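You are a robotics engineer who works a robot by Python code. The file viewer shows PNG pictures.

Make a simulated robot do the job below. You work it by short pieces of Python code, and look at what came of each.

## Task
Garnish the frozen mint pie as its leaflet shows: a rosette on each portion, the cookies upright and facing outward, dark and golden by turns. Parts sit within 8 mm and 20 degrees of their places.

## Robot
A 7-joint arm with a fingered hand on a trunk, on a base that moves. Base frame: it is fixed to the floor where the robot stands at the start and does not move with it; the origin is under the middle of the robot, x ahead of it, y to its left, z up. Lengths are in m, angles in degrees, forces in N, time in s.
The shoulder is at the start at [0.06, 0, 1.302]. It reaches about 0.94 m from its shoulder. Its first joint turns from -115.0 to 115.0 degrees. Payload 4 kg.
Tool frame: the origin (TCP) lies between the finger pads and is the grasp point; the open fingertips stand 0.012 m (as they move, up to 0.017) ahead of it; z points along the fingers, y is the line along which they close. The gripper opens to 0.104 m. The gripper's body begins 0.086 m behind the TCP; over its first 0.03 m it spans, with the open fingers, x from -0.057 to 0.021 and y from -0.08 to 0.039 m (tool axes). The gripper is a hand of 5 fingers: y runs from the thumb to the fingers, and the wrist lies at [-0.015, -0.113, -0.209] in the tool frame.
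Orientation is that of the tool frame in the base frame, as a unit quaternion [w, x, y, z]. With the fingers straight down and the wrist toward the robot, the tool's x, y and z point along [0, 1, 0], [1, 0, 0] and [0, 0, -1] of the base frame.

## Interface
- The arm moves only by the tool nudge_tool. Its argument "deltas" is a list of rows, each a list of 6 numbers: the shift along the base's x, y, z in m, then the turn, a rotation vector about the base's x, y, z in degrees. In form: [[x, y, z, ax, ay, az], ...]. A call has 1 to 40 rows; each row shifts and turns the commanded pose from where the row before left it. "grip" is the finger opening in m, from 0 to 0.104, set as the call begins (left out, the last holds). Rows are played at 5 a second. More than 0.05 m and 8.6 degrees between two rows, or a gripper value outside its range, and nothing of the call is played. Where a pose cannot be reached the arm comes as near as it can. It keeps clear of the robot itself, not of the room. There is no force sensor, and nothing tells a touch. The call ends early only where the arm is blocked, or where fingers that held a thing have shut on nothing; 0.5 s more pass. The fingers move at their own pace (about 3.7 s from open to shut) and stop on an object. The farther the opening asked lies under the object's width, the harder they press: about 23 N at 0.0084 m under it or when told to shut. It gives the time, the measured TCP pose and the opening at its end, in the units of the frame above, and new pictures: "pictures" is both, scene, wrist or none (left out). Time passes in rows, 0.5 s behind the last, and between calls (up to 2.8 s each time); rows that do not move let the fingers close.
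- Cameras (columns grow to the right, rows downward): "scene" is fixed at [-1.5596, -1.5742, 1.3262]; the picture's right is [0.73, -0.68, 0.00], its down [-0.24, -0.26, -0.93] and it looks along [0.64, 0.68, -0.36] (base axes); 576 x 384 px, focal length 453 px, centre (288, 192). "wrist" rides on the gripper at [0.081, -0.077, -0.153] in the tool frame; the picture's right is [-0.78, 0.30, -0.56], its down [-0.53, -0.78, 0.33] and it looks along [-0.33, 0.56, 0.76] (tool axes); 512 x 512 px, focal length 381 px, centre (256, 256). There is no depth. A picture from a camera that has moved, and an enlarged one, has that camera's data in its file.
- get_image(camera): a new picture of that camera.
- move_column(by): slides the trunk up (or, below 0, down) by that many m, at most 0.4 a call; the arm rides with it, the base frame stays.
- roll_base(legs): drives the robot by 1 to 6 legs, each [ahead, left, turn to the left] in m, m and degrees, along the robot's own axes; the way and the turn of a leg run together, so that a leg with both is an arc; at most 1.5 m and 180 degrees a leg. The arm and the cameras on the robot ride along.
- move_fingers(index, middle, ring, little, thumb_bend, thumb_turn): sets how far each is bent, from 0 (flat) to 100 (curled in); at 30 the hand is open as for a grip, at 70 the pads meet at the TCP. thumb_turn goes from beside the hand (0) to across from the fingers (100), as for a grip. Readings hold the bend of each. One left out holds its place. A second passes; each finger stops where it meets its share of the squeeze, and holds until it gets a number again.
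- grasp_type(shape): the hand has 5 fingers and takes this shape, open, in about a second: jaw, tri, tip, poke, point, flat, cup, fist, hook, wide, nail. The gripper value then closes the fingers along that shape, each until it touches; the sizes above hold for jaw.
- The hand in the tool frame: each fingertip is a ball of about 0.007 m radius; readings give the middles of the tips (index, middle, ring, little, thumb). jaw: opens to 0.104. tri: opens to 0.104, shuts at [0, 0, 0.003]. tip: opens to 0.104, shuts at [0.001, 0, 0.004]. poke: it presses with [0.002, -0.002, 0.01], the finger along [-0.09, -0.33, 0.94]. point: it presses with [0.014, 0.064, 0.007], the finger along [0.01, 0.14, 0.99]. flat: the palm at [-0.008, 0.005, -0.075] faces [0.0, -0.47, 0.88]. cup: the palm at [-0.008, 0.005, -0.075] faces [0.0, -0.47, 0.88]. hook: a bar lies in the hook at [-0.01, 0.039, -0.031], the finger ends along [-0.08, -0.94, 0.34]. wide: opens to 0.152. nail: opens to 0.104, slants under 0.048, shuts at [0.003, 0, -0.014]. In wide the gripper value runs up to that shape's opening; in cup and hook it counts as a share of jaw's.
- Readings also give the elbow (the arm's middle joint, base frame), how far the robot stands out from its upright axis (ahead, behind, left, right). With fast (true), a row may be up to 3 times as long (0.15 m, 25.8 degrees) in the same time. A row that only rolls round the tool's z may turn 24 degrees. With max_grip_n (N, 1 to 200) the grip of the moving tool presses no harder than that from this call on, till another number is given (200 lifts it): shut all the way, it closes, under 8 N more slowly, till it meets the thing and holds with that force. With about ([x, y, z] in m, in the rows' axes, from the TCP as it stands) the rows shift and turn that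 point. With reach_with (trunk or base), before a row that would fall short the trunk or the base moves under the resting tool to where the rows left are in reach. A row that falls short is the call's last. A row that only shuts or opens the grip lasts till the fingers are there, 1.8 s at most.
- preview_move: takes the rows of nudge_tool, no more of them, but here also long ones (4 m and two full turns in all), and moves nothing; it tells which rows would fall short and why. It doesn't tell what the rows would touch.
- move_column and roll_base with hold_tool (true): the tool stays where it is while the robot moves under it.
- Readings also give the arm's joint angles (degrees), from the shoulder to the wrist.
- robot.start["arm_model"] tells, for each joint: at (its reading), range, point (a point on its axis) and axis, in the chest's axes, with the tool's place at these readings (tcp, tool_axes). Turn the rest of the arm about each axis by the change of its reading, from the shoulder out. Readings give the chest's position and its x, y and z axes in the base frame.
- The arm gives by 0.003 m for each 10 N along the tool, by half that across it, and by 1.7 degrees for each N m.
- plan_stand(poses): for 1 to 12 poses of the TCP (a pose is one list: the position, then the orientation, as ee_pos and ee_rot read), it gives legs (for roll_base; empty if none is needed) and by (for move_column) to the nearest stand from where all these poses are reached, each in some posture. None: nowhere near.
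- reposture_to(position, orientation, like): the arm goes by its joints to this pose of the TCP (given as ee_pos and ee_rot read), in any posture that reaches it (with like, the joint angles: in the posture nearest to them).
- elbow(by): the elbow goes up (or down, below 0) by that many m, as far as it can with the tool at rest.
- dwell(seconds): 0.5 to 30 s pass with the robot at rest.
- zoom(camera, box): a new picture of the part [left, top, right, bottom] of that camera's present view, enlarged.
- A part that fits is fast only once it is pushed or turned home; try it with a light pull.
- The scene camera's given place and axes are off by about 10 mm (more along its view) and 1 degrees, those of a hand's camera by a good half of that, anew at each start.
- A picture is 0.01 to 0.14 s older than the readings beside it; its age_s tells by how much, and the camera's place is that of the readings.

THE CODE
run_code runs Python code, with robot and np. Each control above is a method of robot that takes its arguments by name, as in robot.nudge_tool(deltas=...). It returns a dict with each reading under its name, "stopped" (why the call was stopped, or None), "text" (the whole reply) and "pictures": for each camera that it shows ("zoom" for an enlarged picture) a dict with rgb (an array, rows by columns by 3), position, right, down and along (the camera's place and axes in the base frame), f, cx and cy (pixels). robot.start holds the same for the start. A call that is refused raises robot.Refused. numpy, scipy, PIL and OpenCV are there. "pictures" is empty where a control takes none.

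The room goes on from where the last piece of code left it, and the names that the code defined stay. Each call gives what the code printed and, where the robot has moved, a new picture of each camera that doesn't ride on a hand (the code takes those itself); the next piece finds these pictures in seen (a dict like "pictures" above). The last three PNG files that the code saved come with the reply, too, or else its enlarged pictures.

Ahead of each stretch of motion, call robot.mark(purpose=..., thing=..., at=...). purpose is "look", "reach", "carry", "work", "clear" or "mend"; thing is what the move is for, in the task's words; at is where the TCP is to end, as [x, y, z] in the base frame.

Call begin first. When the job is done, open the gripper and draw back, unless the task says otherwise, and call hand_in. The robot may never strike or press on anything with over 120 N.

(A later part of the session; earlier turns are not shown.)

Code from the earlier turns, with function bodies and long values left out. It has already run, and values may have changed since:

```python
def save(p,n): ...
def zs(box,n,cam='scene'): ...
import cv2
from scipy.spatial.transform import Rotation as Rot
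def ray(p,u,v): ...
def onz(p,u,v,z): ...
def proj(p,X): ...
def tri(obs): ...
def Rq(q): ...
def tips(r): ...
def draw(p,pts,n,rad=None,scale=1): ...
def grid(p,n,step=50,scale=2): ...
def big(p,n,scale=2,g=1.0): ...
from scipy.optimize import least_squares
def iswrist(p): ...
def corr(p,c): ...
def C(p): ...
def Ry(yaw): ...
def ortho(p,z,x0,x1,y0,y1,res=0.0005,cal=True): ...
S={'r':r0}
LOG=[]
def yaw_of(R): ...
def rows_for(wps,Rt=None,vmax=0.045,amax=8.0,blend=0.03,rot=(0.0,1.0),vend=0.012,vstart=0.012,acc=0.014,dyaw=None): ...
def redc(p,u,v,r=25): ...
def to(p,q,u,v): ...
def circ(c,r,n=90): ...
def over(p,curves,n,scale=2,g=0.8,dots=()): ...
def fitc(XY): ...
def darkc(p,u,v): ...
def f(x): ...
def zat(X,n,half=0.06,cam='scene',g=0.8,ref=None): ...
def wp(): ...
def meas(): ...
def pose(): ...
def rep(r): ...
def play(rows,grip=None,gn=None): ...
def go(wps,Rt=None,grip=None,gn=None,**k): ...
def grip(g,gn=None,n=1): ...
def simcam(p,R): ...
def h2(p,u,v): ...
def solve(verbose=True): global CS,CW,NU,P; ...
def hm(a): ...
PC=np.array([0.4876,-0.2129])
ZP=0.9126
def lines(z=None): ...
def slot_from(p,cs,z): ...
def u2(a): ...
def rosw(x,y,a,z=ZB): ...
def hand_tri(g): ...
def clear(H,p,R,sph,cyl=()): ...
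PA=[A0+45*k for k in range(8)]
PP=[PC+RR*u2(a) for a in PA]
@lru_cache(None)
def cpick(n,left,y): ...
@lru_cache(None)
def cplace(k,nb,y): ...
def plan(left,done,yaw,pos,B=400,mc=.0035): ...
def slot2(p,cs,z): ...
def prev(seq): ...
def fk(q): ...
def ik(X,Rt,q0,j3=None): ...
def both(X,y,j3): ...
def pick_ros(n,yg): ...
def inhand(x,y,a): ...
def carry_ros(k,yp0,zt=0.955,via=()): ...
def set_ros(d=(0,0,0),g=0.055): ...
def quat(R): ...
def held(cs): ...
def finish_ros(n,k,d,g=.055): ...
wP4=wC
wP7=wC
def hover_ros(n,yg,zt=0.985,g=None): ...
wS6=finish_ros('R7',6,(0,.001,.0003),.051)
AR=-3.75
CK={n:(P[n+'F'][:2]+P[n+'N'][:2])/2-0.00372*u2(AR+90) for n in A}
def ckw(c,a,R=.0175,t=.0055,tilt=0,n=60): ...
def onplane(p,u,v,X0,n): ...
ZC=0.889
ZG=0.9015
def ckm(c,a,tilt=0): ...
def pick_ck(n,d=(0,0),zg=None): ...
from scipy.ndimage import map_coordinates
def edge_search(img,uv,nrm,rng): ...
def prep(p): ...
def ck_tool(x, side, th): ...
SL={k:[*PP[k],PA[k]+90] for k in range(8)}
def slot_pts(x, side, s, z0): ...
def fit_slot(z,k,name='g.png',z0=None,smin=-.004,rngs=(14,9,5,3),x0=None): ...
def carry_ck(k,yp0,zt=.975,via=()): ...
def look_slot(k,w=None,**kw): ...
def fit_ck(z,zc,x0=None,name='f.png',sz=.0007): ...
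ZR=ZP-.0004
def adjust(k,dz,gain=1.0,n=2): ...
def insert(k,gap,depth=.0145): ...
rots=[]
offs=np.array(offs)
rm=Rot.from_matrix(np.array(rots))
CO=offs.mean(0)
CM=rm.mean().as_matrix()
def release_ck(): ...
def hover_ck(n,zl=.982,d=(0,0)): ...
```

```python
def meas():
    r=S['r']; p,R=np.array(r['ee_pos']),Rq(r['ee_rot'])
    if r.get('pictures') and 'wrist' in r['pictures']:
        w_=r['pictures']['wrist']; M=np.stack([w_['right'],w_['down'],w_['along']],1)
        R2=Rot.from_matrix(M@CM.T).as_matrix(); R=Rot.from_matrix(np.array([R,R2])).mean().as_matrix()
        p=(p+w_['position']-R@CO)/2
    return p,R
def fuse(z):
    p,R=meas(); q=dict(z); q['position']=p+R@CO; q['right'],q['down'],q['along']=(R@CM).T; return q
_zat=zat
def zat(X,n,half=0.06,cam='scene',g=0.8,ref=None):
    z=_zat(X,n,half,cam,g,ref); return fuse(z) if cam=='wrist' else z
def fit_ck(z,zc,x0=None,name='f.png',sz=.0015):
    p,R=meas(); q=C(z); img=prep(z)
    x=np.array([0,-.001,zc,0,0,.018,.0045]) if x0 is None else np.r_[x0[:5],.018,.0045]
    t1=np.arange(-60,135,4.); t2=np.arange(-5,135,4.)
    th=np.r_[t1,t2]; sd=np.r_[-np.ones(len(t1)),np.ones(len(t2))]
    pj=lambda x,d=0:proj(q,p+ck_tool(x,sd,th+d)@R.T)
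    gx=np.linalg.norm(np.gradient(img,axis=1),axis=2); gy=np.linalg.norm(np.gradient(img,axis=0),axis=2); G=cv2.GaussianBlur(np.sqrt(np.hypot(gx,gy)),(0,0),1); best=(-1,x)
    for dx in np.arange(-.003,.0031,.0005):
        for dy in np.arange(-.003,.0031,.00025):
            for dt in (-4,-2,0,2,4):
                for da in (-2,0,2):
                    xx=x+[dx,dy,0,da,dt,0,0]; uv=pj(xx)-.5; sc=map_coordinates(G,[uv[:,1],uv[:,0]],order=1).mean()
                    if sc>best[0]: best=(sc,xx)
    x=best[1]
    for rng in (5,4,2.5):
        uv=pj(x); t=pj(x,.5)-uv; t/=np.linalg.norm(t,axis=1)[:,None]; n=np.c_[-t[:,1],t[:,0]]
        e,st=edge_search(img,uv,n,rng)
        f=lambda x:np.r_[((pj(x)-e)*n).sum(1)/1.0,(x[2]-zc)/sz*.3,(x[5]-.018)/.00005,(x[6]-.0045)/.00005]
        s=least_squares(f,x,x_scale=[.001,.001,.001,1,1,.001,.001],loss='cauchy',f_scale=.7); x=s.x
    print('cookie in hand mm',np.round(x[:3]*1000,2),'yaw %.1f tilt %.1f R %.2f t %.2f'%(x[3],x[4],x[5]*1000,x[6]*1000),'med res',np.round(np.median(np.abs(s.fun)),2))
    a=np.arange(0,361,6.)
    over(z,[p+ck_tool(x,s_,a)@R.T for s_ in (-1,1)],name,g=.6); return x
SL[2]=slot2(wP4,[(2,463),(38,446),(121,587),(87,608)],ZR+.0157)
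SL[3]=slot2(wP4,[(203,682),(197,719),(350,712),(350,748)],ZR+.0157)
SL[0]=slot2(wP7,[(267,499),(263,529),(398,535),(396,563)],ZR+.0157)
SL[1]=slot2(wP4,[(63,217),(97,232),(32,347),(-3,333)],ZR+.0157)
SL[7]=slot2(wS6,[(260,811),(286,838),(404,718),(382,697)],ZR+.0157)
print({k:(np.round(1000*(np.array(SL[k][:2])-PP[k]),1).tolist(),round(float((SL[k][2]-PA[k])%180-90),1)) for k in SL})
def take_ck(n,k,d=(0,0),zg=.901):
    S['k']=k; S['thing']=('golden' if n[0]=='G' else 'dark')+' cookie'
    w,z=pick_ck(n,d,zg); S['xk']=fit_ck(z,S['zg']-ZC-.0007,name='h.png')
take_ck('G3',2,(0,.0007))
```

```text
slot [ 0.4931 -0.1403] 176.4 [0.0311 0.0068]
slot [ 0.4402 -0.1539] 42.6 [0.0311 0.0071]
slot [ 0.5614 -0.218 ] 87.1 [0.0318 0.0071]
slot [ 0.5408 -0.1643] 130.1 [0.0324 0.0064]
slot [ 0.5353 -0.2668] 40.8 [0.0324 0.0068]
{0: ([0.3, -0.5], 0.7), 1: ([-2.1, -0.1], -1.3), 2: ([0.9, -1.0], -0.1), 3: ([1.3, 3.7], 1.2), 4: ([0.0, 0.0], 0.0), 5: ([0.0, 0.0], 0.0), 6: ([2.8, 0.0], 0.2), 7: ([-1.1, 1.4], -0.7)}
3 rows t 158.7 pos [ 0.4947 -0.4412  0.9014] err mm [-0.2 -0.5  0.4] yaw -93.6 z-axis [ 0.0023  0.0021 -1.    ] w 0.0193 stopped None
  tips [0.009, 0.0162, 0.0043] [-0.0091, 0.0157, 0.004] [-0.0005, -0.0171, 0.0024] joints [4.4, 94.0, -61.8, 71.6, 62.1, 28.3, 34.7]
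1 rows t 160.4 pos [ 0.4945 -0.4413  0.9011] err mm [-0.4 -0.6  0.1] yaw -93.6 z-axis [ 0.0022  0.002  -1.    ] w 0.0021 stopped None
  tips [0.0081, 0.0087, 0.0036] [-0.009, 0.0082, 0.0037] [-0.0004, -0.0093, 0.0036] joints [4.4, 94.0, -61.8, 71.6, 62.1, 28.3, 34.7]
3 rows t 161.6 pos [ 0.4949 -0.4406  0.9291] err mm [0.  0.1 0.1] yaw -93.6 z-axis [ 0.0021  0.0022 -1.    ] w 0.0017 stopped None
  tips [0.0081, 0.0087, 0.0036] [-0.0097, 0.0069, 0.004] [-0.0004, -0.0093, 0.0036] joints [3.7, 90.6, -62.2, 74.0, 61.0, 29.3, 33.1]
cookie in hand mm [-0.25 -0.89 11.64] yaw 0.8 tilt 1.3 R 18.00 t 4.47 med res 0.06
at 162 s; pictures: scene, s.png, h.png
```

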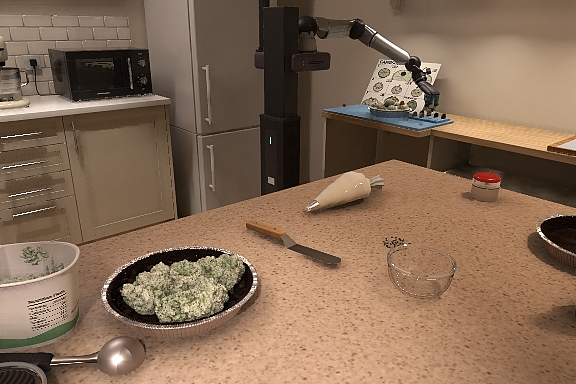

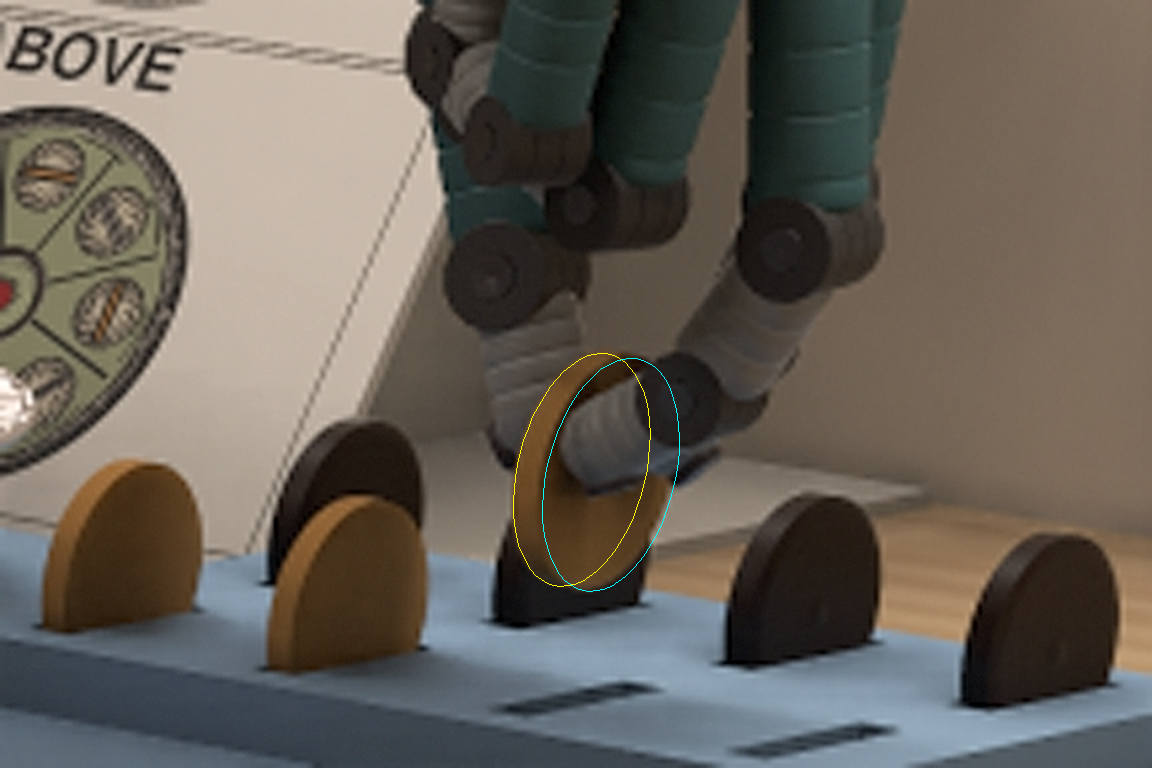

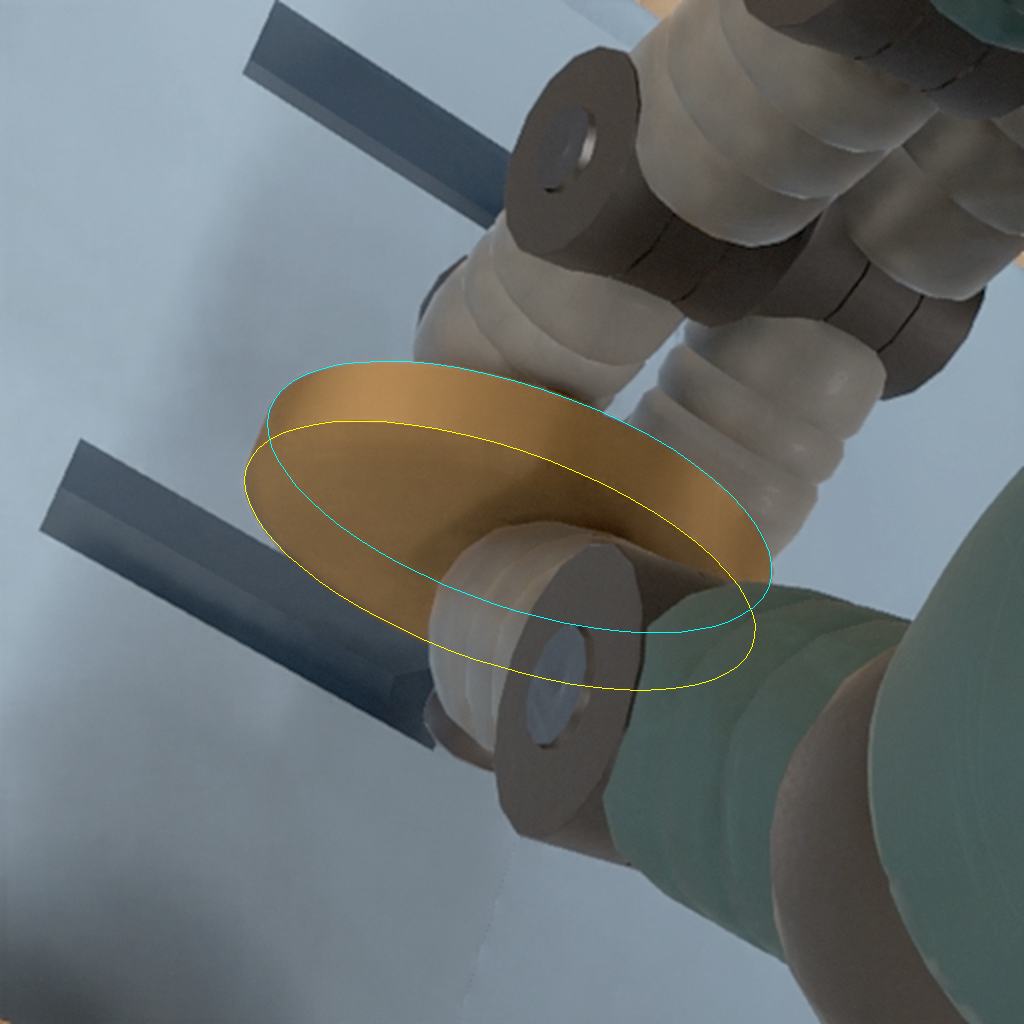

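```python
carry_ck(2,-93,zt=1.003)
```

```text
yaw -93.62937781666761 [ 0.4933 -0.141   0.9681]
14 rows t 165.5 pos [ 0.4944 -0.1407  0.9675] err mm [ 1.1  0.2 -0.5] yaw -92.9 z-axis [-0.0021 -0.0206 -0.9998] w 0.0019 stopped None
  tips [0.0081, 0.0087, 0.0036] [-0.0094, 0.0074, 0.0034] [-0.0008, -0.0094, 0.0037] joints [-44.4, 87.1, -65.8, 101.7, 56.8, 38.7, 58.4]
cookie in hand mm [-0.58 -1.   11.34] yaw -0.2 tilt 2.9 R 18.00 t 4.48 med res 0.05
slot [ 0.4948 -0.1388] angle -3.8 (tool x -2.9) half 3.77 med res 0.43 from place mm [2.6 0.5]
shift needed mm: along 0.90 across(tool y) -0.63  turn -1.1  gap 4.3
at 165 s; pictures: scene, g.png, s.png
```

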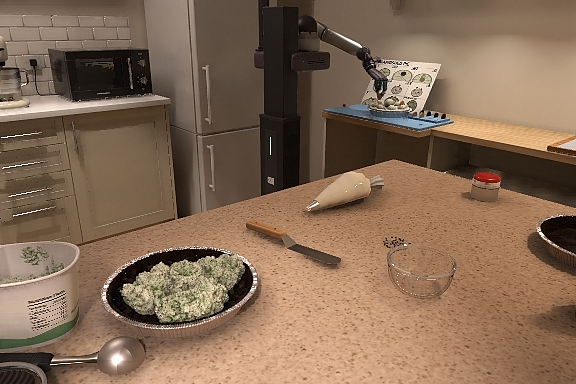

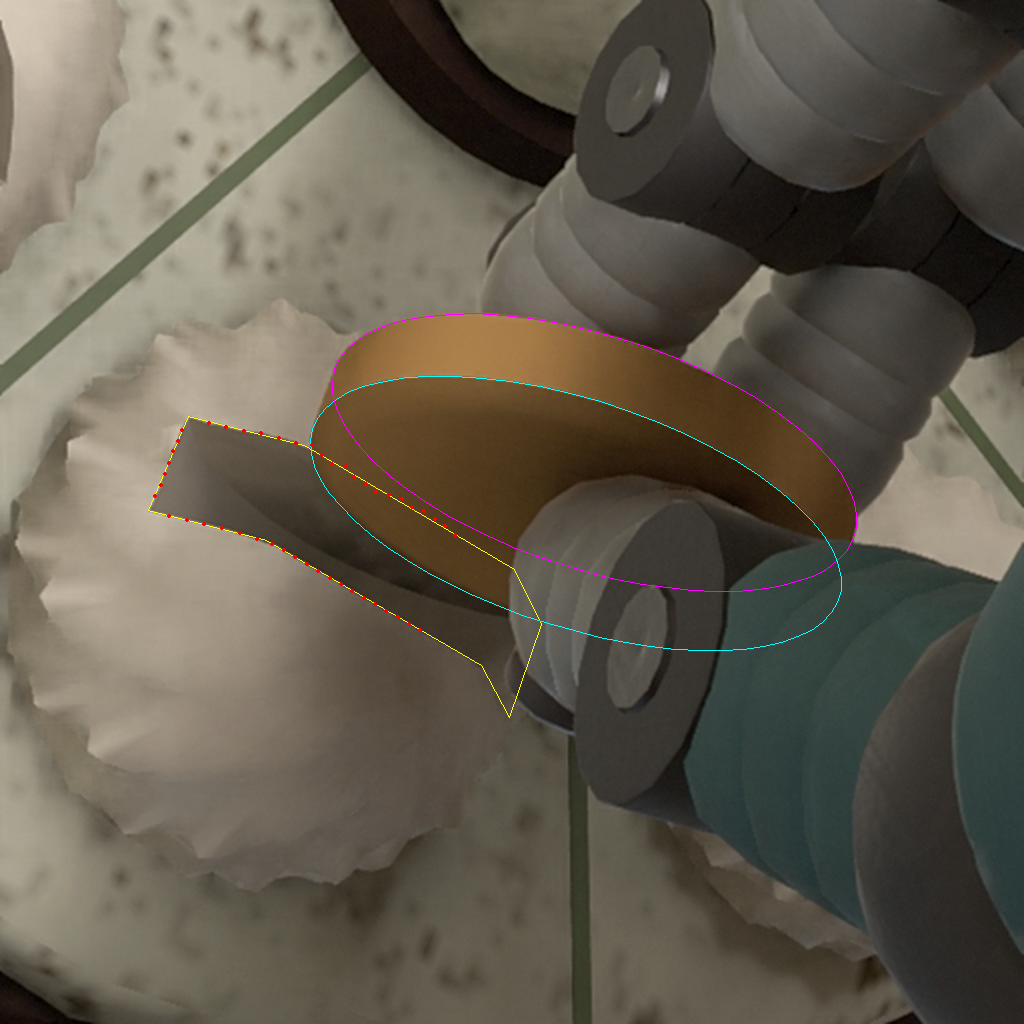

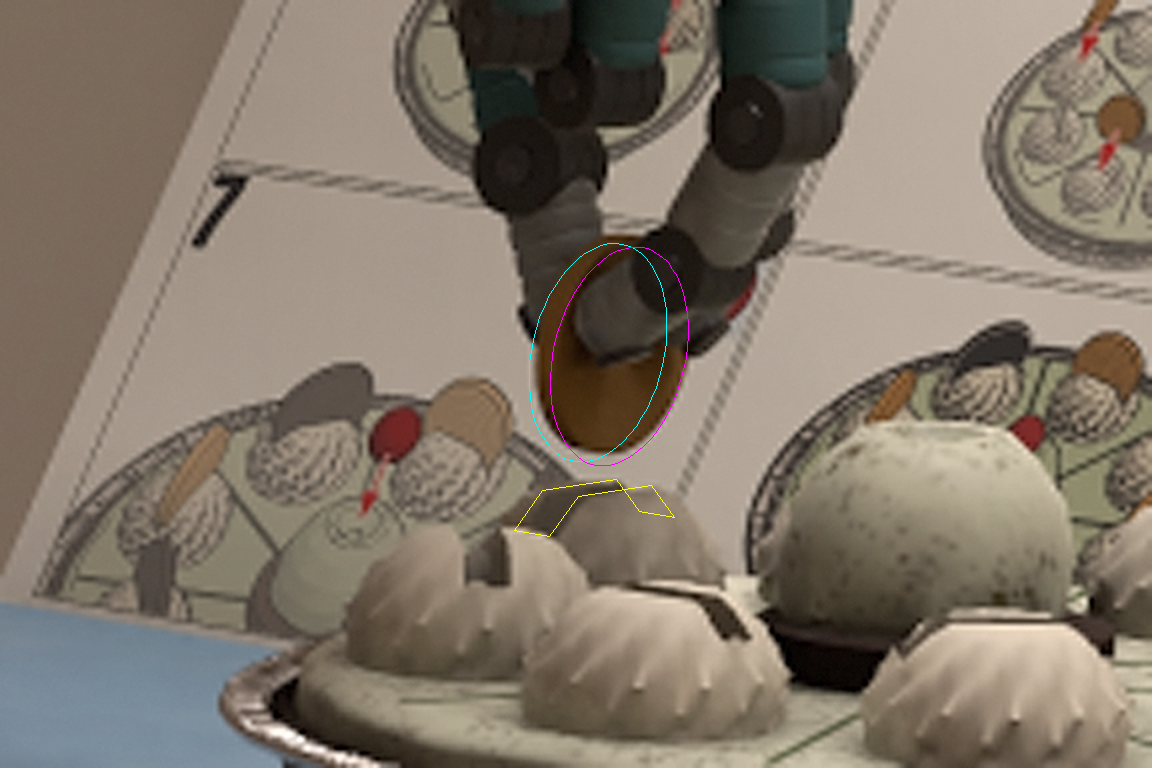

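```python
def gap_now(z0):
    p,R=meas(); return (p+R@ck_tool(S['xk'],0,np.array([-90.]))[0])[2]-z0-.0217
def insert2(k,dz=0.,depth=.0145):
    fit_slot(S['zI'],k,z0=ZR-dz,name='tmp.bmp'); gap=gap_now(ZR-dz)
    d,da=S['corr']; z1=gap*.5
    rows=[[float(d[0]),float(d[1]),-z1,0,0,float(da)],[0,0,-(gap-z1),0,0,0],[0,0,-.003,0,0,0]]
    z0=S['xk'][2]; w=play(rows); p=meas()[0]
    z=zat(p-[0,0,.02],None,half=.035,cam='wrist',ref=w); x=fit_ck(z,z0,S['xk'],name='g.png')
    if np.linalg.norm(x[:3]-S['xk'][:3])>.0015 or abs(x[4]-S['xk'][4])>3 or p[2]-pose()[0][2]>.0022:
        print('CHECK'); zat(p-[0,0,.02],'s.png',half=.04); return False
    w=play([[0,0,-(depth-.003)/3,0,0,0]]*3); p=meas()[0]
    zat(p-[0,0,.02],'g.png',half=.035,cam='wrist',ref=w,g=.7); zat(p-[0,0,.02],'s.png',half=.04); return True
insert2(2,.0014)
```

```text
slot [ 0.4943 -0.1394] angle -3.7 (tool x -2.9) half 3.77 med res 0.31 from place mm [ 2.1 -0. ]
shift needed mm: along 0.42 across(tool y) -0.07  turn -1.0  gap 5.7
3 rows t 166.4 pos [ 0.4931 -0.1403  0.9601] err mm [-0.6  0.6  0.8] yaw -93.9 z-axis [-0.0044 -0.0228 -0.9997] w 0.0019 stopped None
  tips [0.0081, 0.0087, 0.0036] [-0.0094, 0.0074, 0.0034] [-0.0008, -0.0094, 0.0037] joints [-44.2, 88.3, -65.5, 100.7, 56.8, 39.3, 60.3]
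cookie in hand mm [-0.89 -0.6  12.01] yaw -0.4 tilt 2.7 R 18.00 t 4.49 med res 0.03
3 rows t 167.6 pos [ 0.4935 -0.1413  0.9492] err mm [-0.2 -0.4  1.4] yaw -93.9 z-axis [-0.0049 -0.0223 -0.9997] w 0.0014 stopped None
  tips [0.0095, 0.0071, 0.0047] [-0.0094, 0.0074, 0.0034] [-0.0008, -0.0094, 0.0037] joints [-43.8, 89.4, -64.4, 100.0, 57.3, 38.5, 60.9]
at 168 s; pictures: scene, g.png, s.png
```

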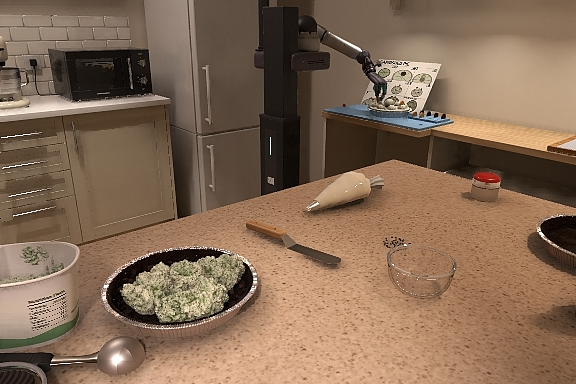

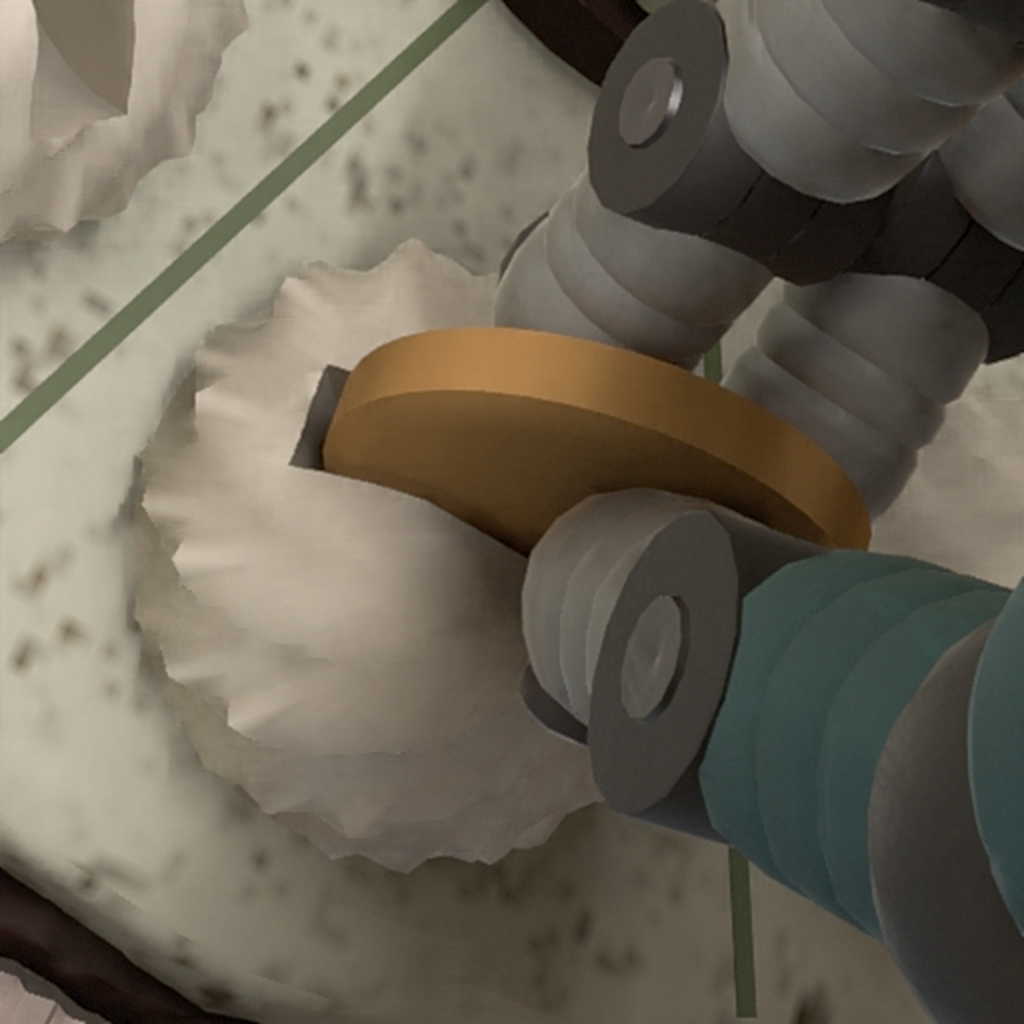

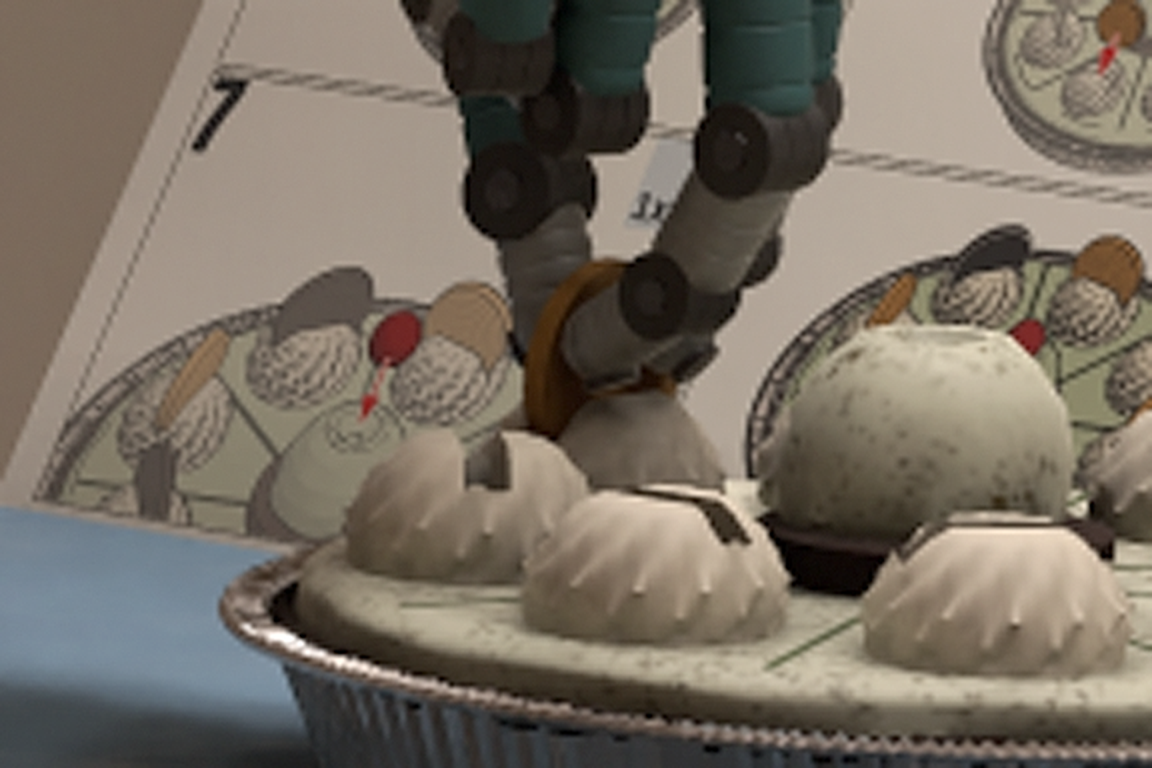

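```python
release_ck()
wH,zH=hover_ck('G2',zl=.988,d=(0,.0007))
prev([([*CK['G2'],.9],-93.75),([*CK['G2'],.99],-93.75),([*PP[0],.99],-3),([*PP[0],.948],-3),([*PP[0],.99],-3),([*CK['G1'],.98],-93.75),([*CK['G1'],.9],-93.75),([*CK['G1'],.99],-93.75),([*PP[4],.99],-3),([*PP[4],.948],-3)])
```

```text
1 rows t 169.1 pos [ 0.4937 -0.1412  0.9496] err mm [-0.  -0.3  1.7] yaw -93.9 z-axis [-0.0049 -0.0223 -0.9997] w 0.017 stopped None
  tips [0.0085, 0.0164, 0.0045] [-0.0078, 0.0157, 0.004] [0.0001, -0.0174, 0.0028] joints [-43.8, 89.3, -64.4, 100.0, 57.3, 38.5, 60.9]
12 rows t 172.5 pos [ 0.4971 -0.4007  0.9269] err mm [-0.6 -2.  -0.1] yaw -93.7 z-axis [-0.     -0.0005 -1.    ] w 0.017 stopped None
  tips [0.0085, 0.0164, 0.0045] [-0.0078, 0.0157, 0.004] [0.0001, -0.0174, 0.0028] joints [-2.3, 90.8, -61.7, 78.7, 61.5, 28.6, 35.8]
every row is in reach
fingertips at the last pose, as now bent (base frame): [[0.431, -0.201, 0.944], [0.43, -0.217, 0.944], [0.406, -0.233, 1.004], [0.403, -0.244, 1.01], [0.397, -0.207, 0.945]]
at 173 s; pictures: scene, r.png, h.png, s.png
```

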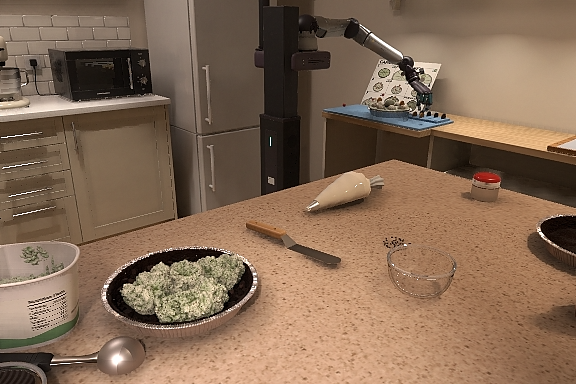

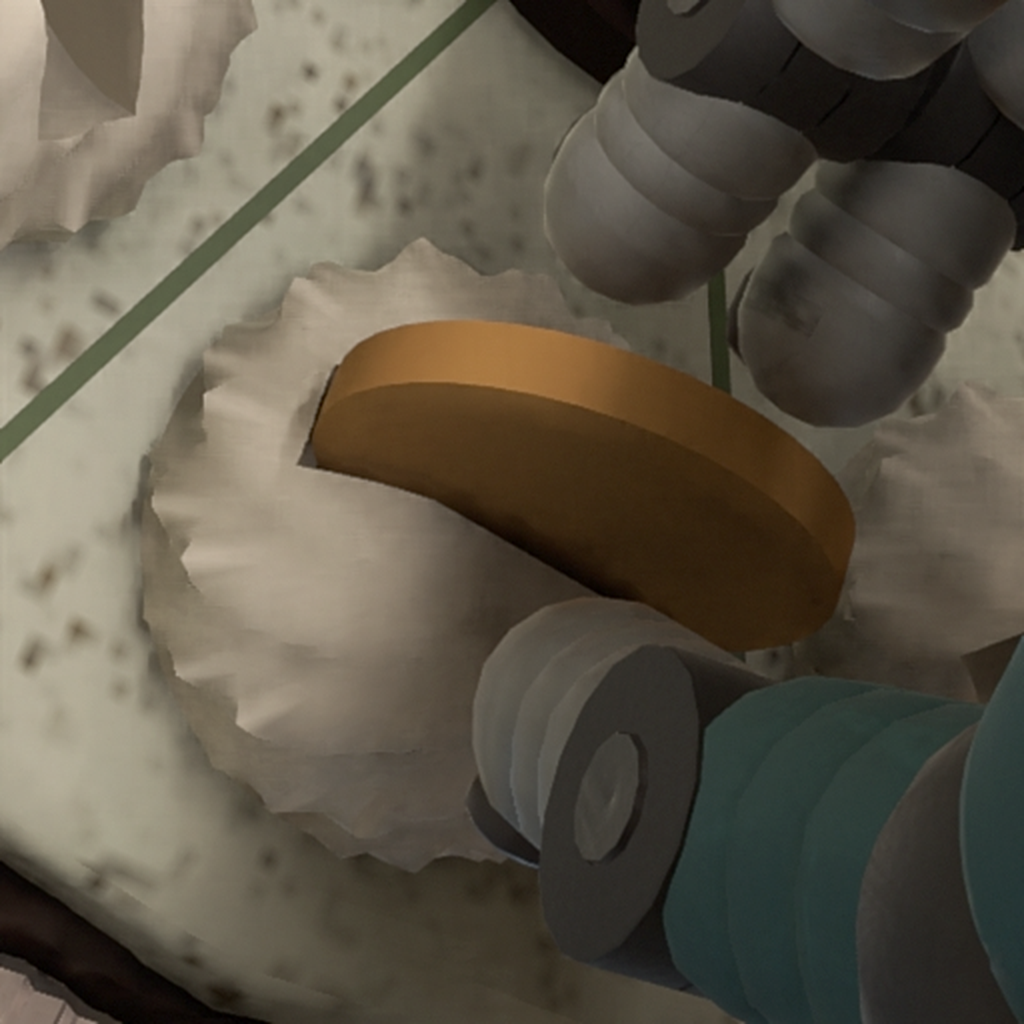

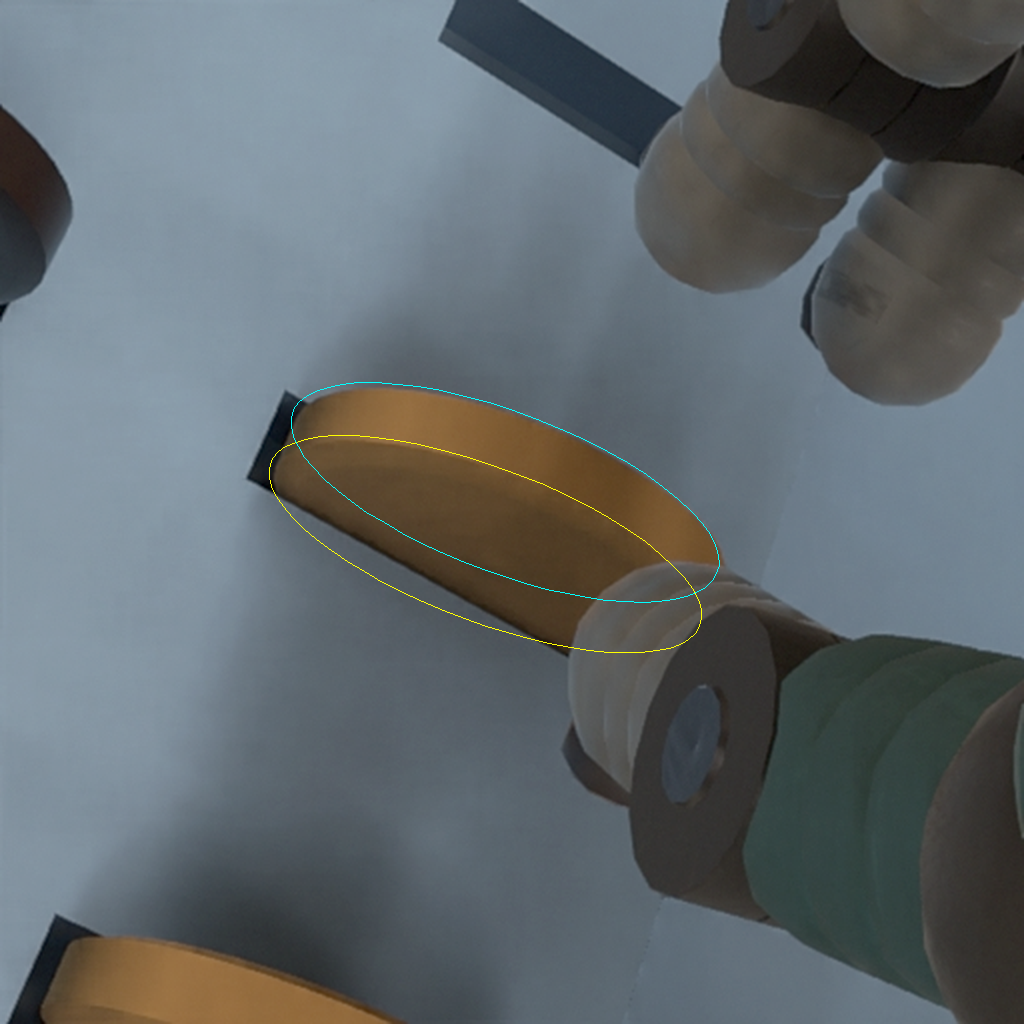

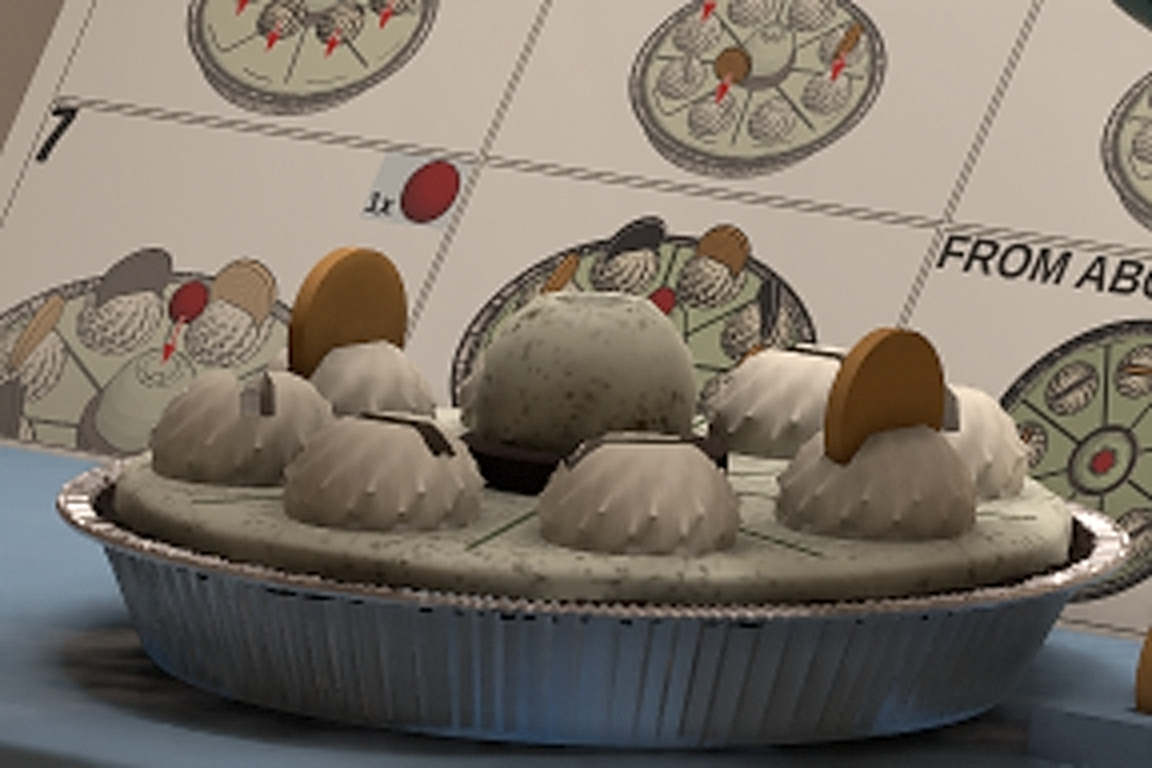

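```python
take_ck('G2',0,(0,.0015))
def ok_ck(): x=S['xk']; return abs(x[0])<.003 and abs(x[1])<.003 and .009<x[2]<.0145 and abs(x[3])<5 and abs(x[4])<6 and S['r']['width']>.0005
assert ok_ck()
carry_ck(0,-3,zt=.998)
```

```text
3 rows t 173.6 pos [ 0.4973 -0.3978  0.901 ] err mm [-0.5  0.  -0. ] yaw -93.8 z-axis [-0.0007 -0.0012 -1.    ] w 0.017 stopped None
  tips [0.0085, 0.0164, 0.0045] [-0.0078, 0.0157, 0.004] [0.0001, -0.0174, 0.0028] joints [-1.8, 93.6, -60.7, 76.7, 61.7, 27.4, 37.8]
1 rows t 175.3 pos [ 0.4974 -0.3978  0.9009] err mm [-0.3  0.1 -0.1] yaw -93.7 z-axis [-0.0007 -0.0013 -1.    ] w 0.0017 stopped None
  tips [0.0082, 0.008, 0.0047] [-0.0096, 0.0077, 0.0044] [0.0003, -0.0089, 0.0034] joints [-1.8, 93.6, -60.7, 76.7, 61.7, 27.3, 37.7]
3 rows t 176.4 pos [ 0.4982 -0.3989  0.9288] err mm [ 0.4 -1.  -0.2] yaw -93.7 z-axis [-0.0002 -0.0005 -1.    ] w 0.0021 stopped None
  tips [0.0082, 0.008, 0.0047] [-0.0096, 0.0077, 0.0044] [0.0003, -0.0089, 0.0034] joints [-2.5, 90.2, -61.4, 79.0, 60.5, 28.4, 36.3]
cookie in hand mm [-0.76 -0.44 11.79] yaw 1.2 tilt 2.5 R 18.00 t 4.48 med res 0.12
yaw -2.850677654349596 [ 0.5614 -0.2172  0.9682]
16 rows t 180.2 pos [ 0.5617 -0.2171  0.9687] err mm [0.4 0.1 0.5] yaw -1.4 z-axis [ 0.041  -0.0013 -0.9992] w 0.0006 stopped None
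  tips [0.009, 0.0077, 0.0035] [-0.0096, 0.0077, 0.0044] [0.0003, -0.0089, 0.0034] joints [54.4, 62.7, 30.1, 98.0, -3.7, -7.2, -41.6]
cookie in hand mm [-0.68 -0.62 11.74] yaw 1.1 tilt 1.8 R 18.00 t 4.49 med res 0.02
slot [ 0.5621 -0.2181] angle 86.6 (tool x 88.6) half 3.80 med res 0.39 from place mm [ 0.9 -0.6]
shift needed mm: along -0.23 across(tool y) 0.37  turn -0.9  gap 5.0
at 180 s; pictures: scene, h.png, g.png, s.png
```

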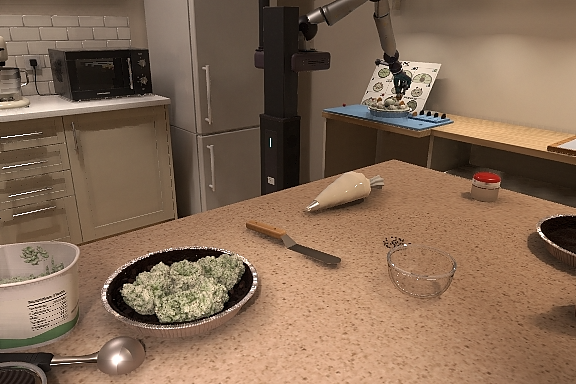

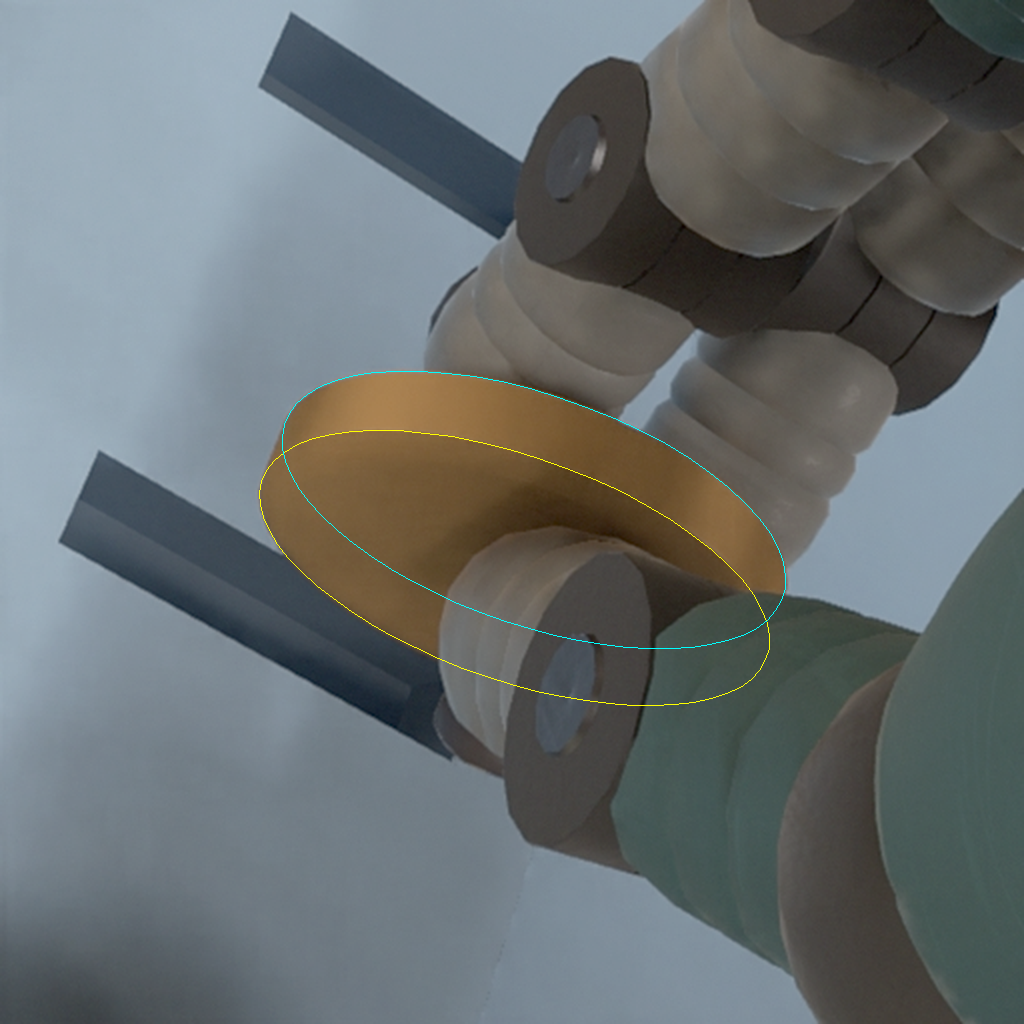

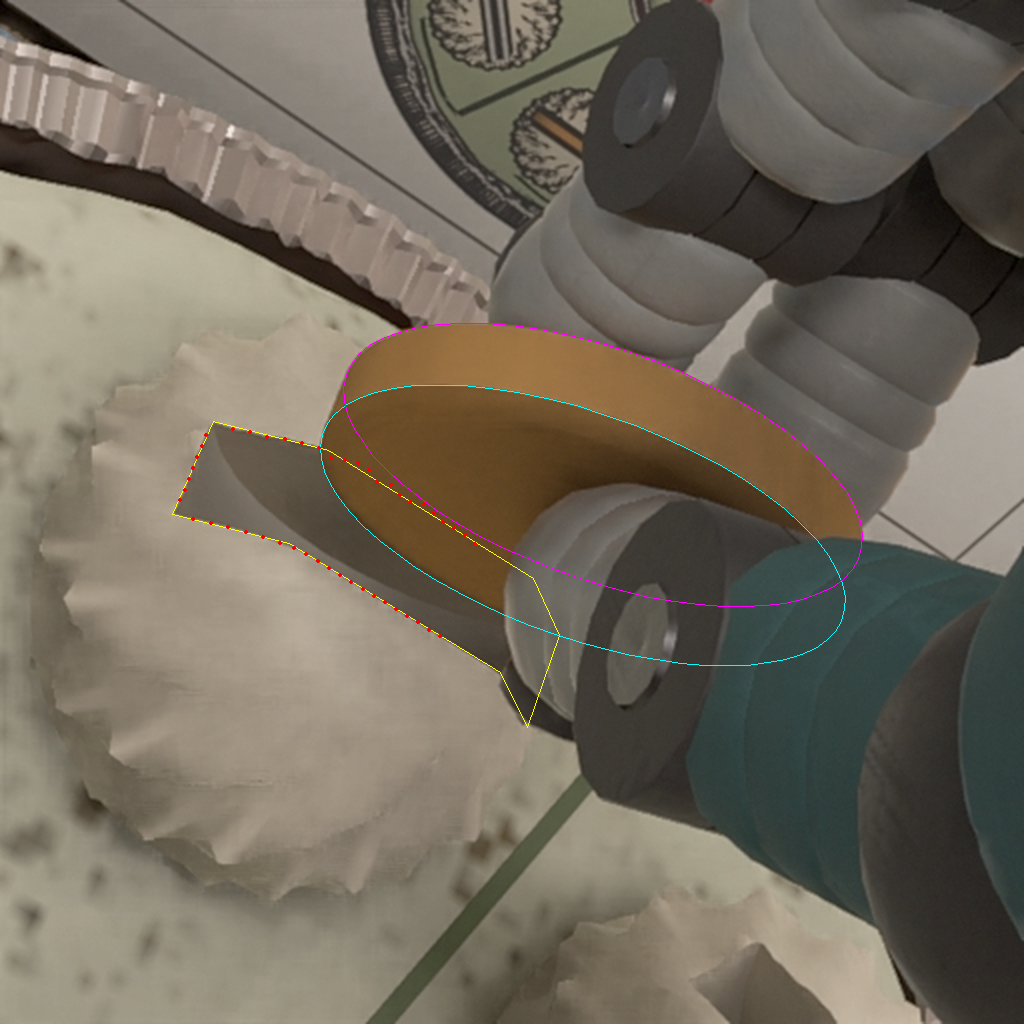

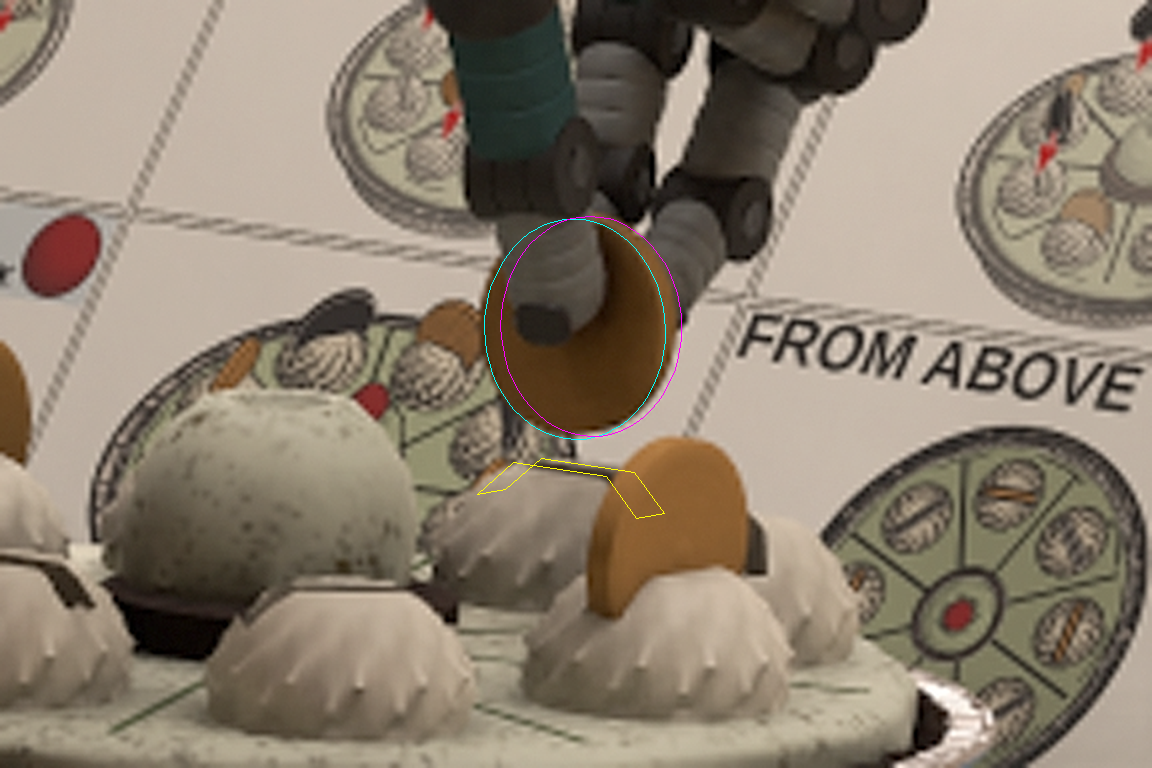

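```python
insert2(0,.0009,depth=.015)
```

```text
slot [ 0.5625 -0.2184] angle 86.6 (tool x 88.6) half 3.81 med res 0.47 from place mm [ 1.3 -1. ]
shift needed mm: along -0.55 across(tool y) 0.77  turn -0.9  gap 5.9
3 rows t 181.3 pos [ 0.562  -0.2184  0.9596] err mm [-0.  -0.5  0.3] yaw -2.4 z-axis [ 0.0412  0.0008 -0.9992] w 0.0006 stopped None
  tips [0.009, 0.0077, 0.0035] [-0.0096, 0.0077, 0.0044] [0.0003, -0.0089, 0.0034] joints [53.7, 63.7, 29.3, 97.4, -3.2, -8.3, -41.2]
cookie in hand mm [-0.56 -0.76 11.48] yaw 1.1 tilt 1.9 R 18.00 t 4.49 med res 0.05
3 rows t 182.2 pos [ 0.5617 -0.2176  0.9484] err mm [-0.4  0.2  1.1] yaw -2.4 z-axis [ 0.0421 -0.     -0.9991] w 0.0007 stopped None
  tips [0.009, 0.0077, 0.0035] [-0.0096, 0.0077, 0.0044] [0.0003, -0.0089, 0.0034] joints [53.5, 65.5, 29.1, 96.6, -3.8, -9.1, -41.4]
at 182 s; pictures: scene, g.png, s.png
```

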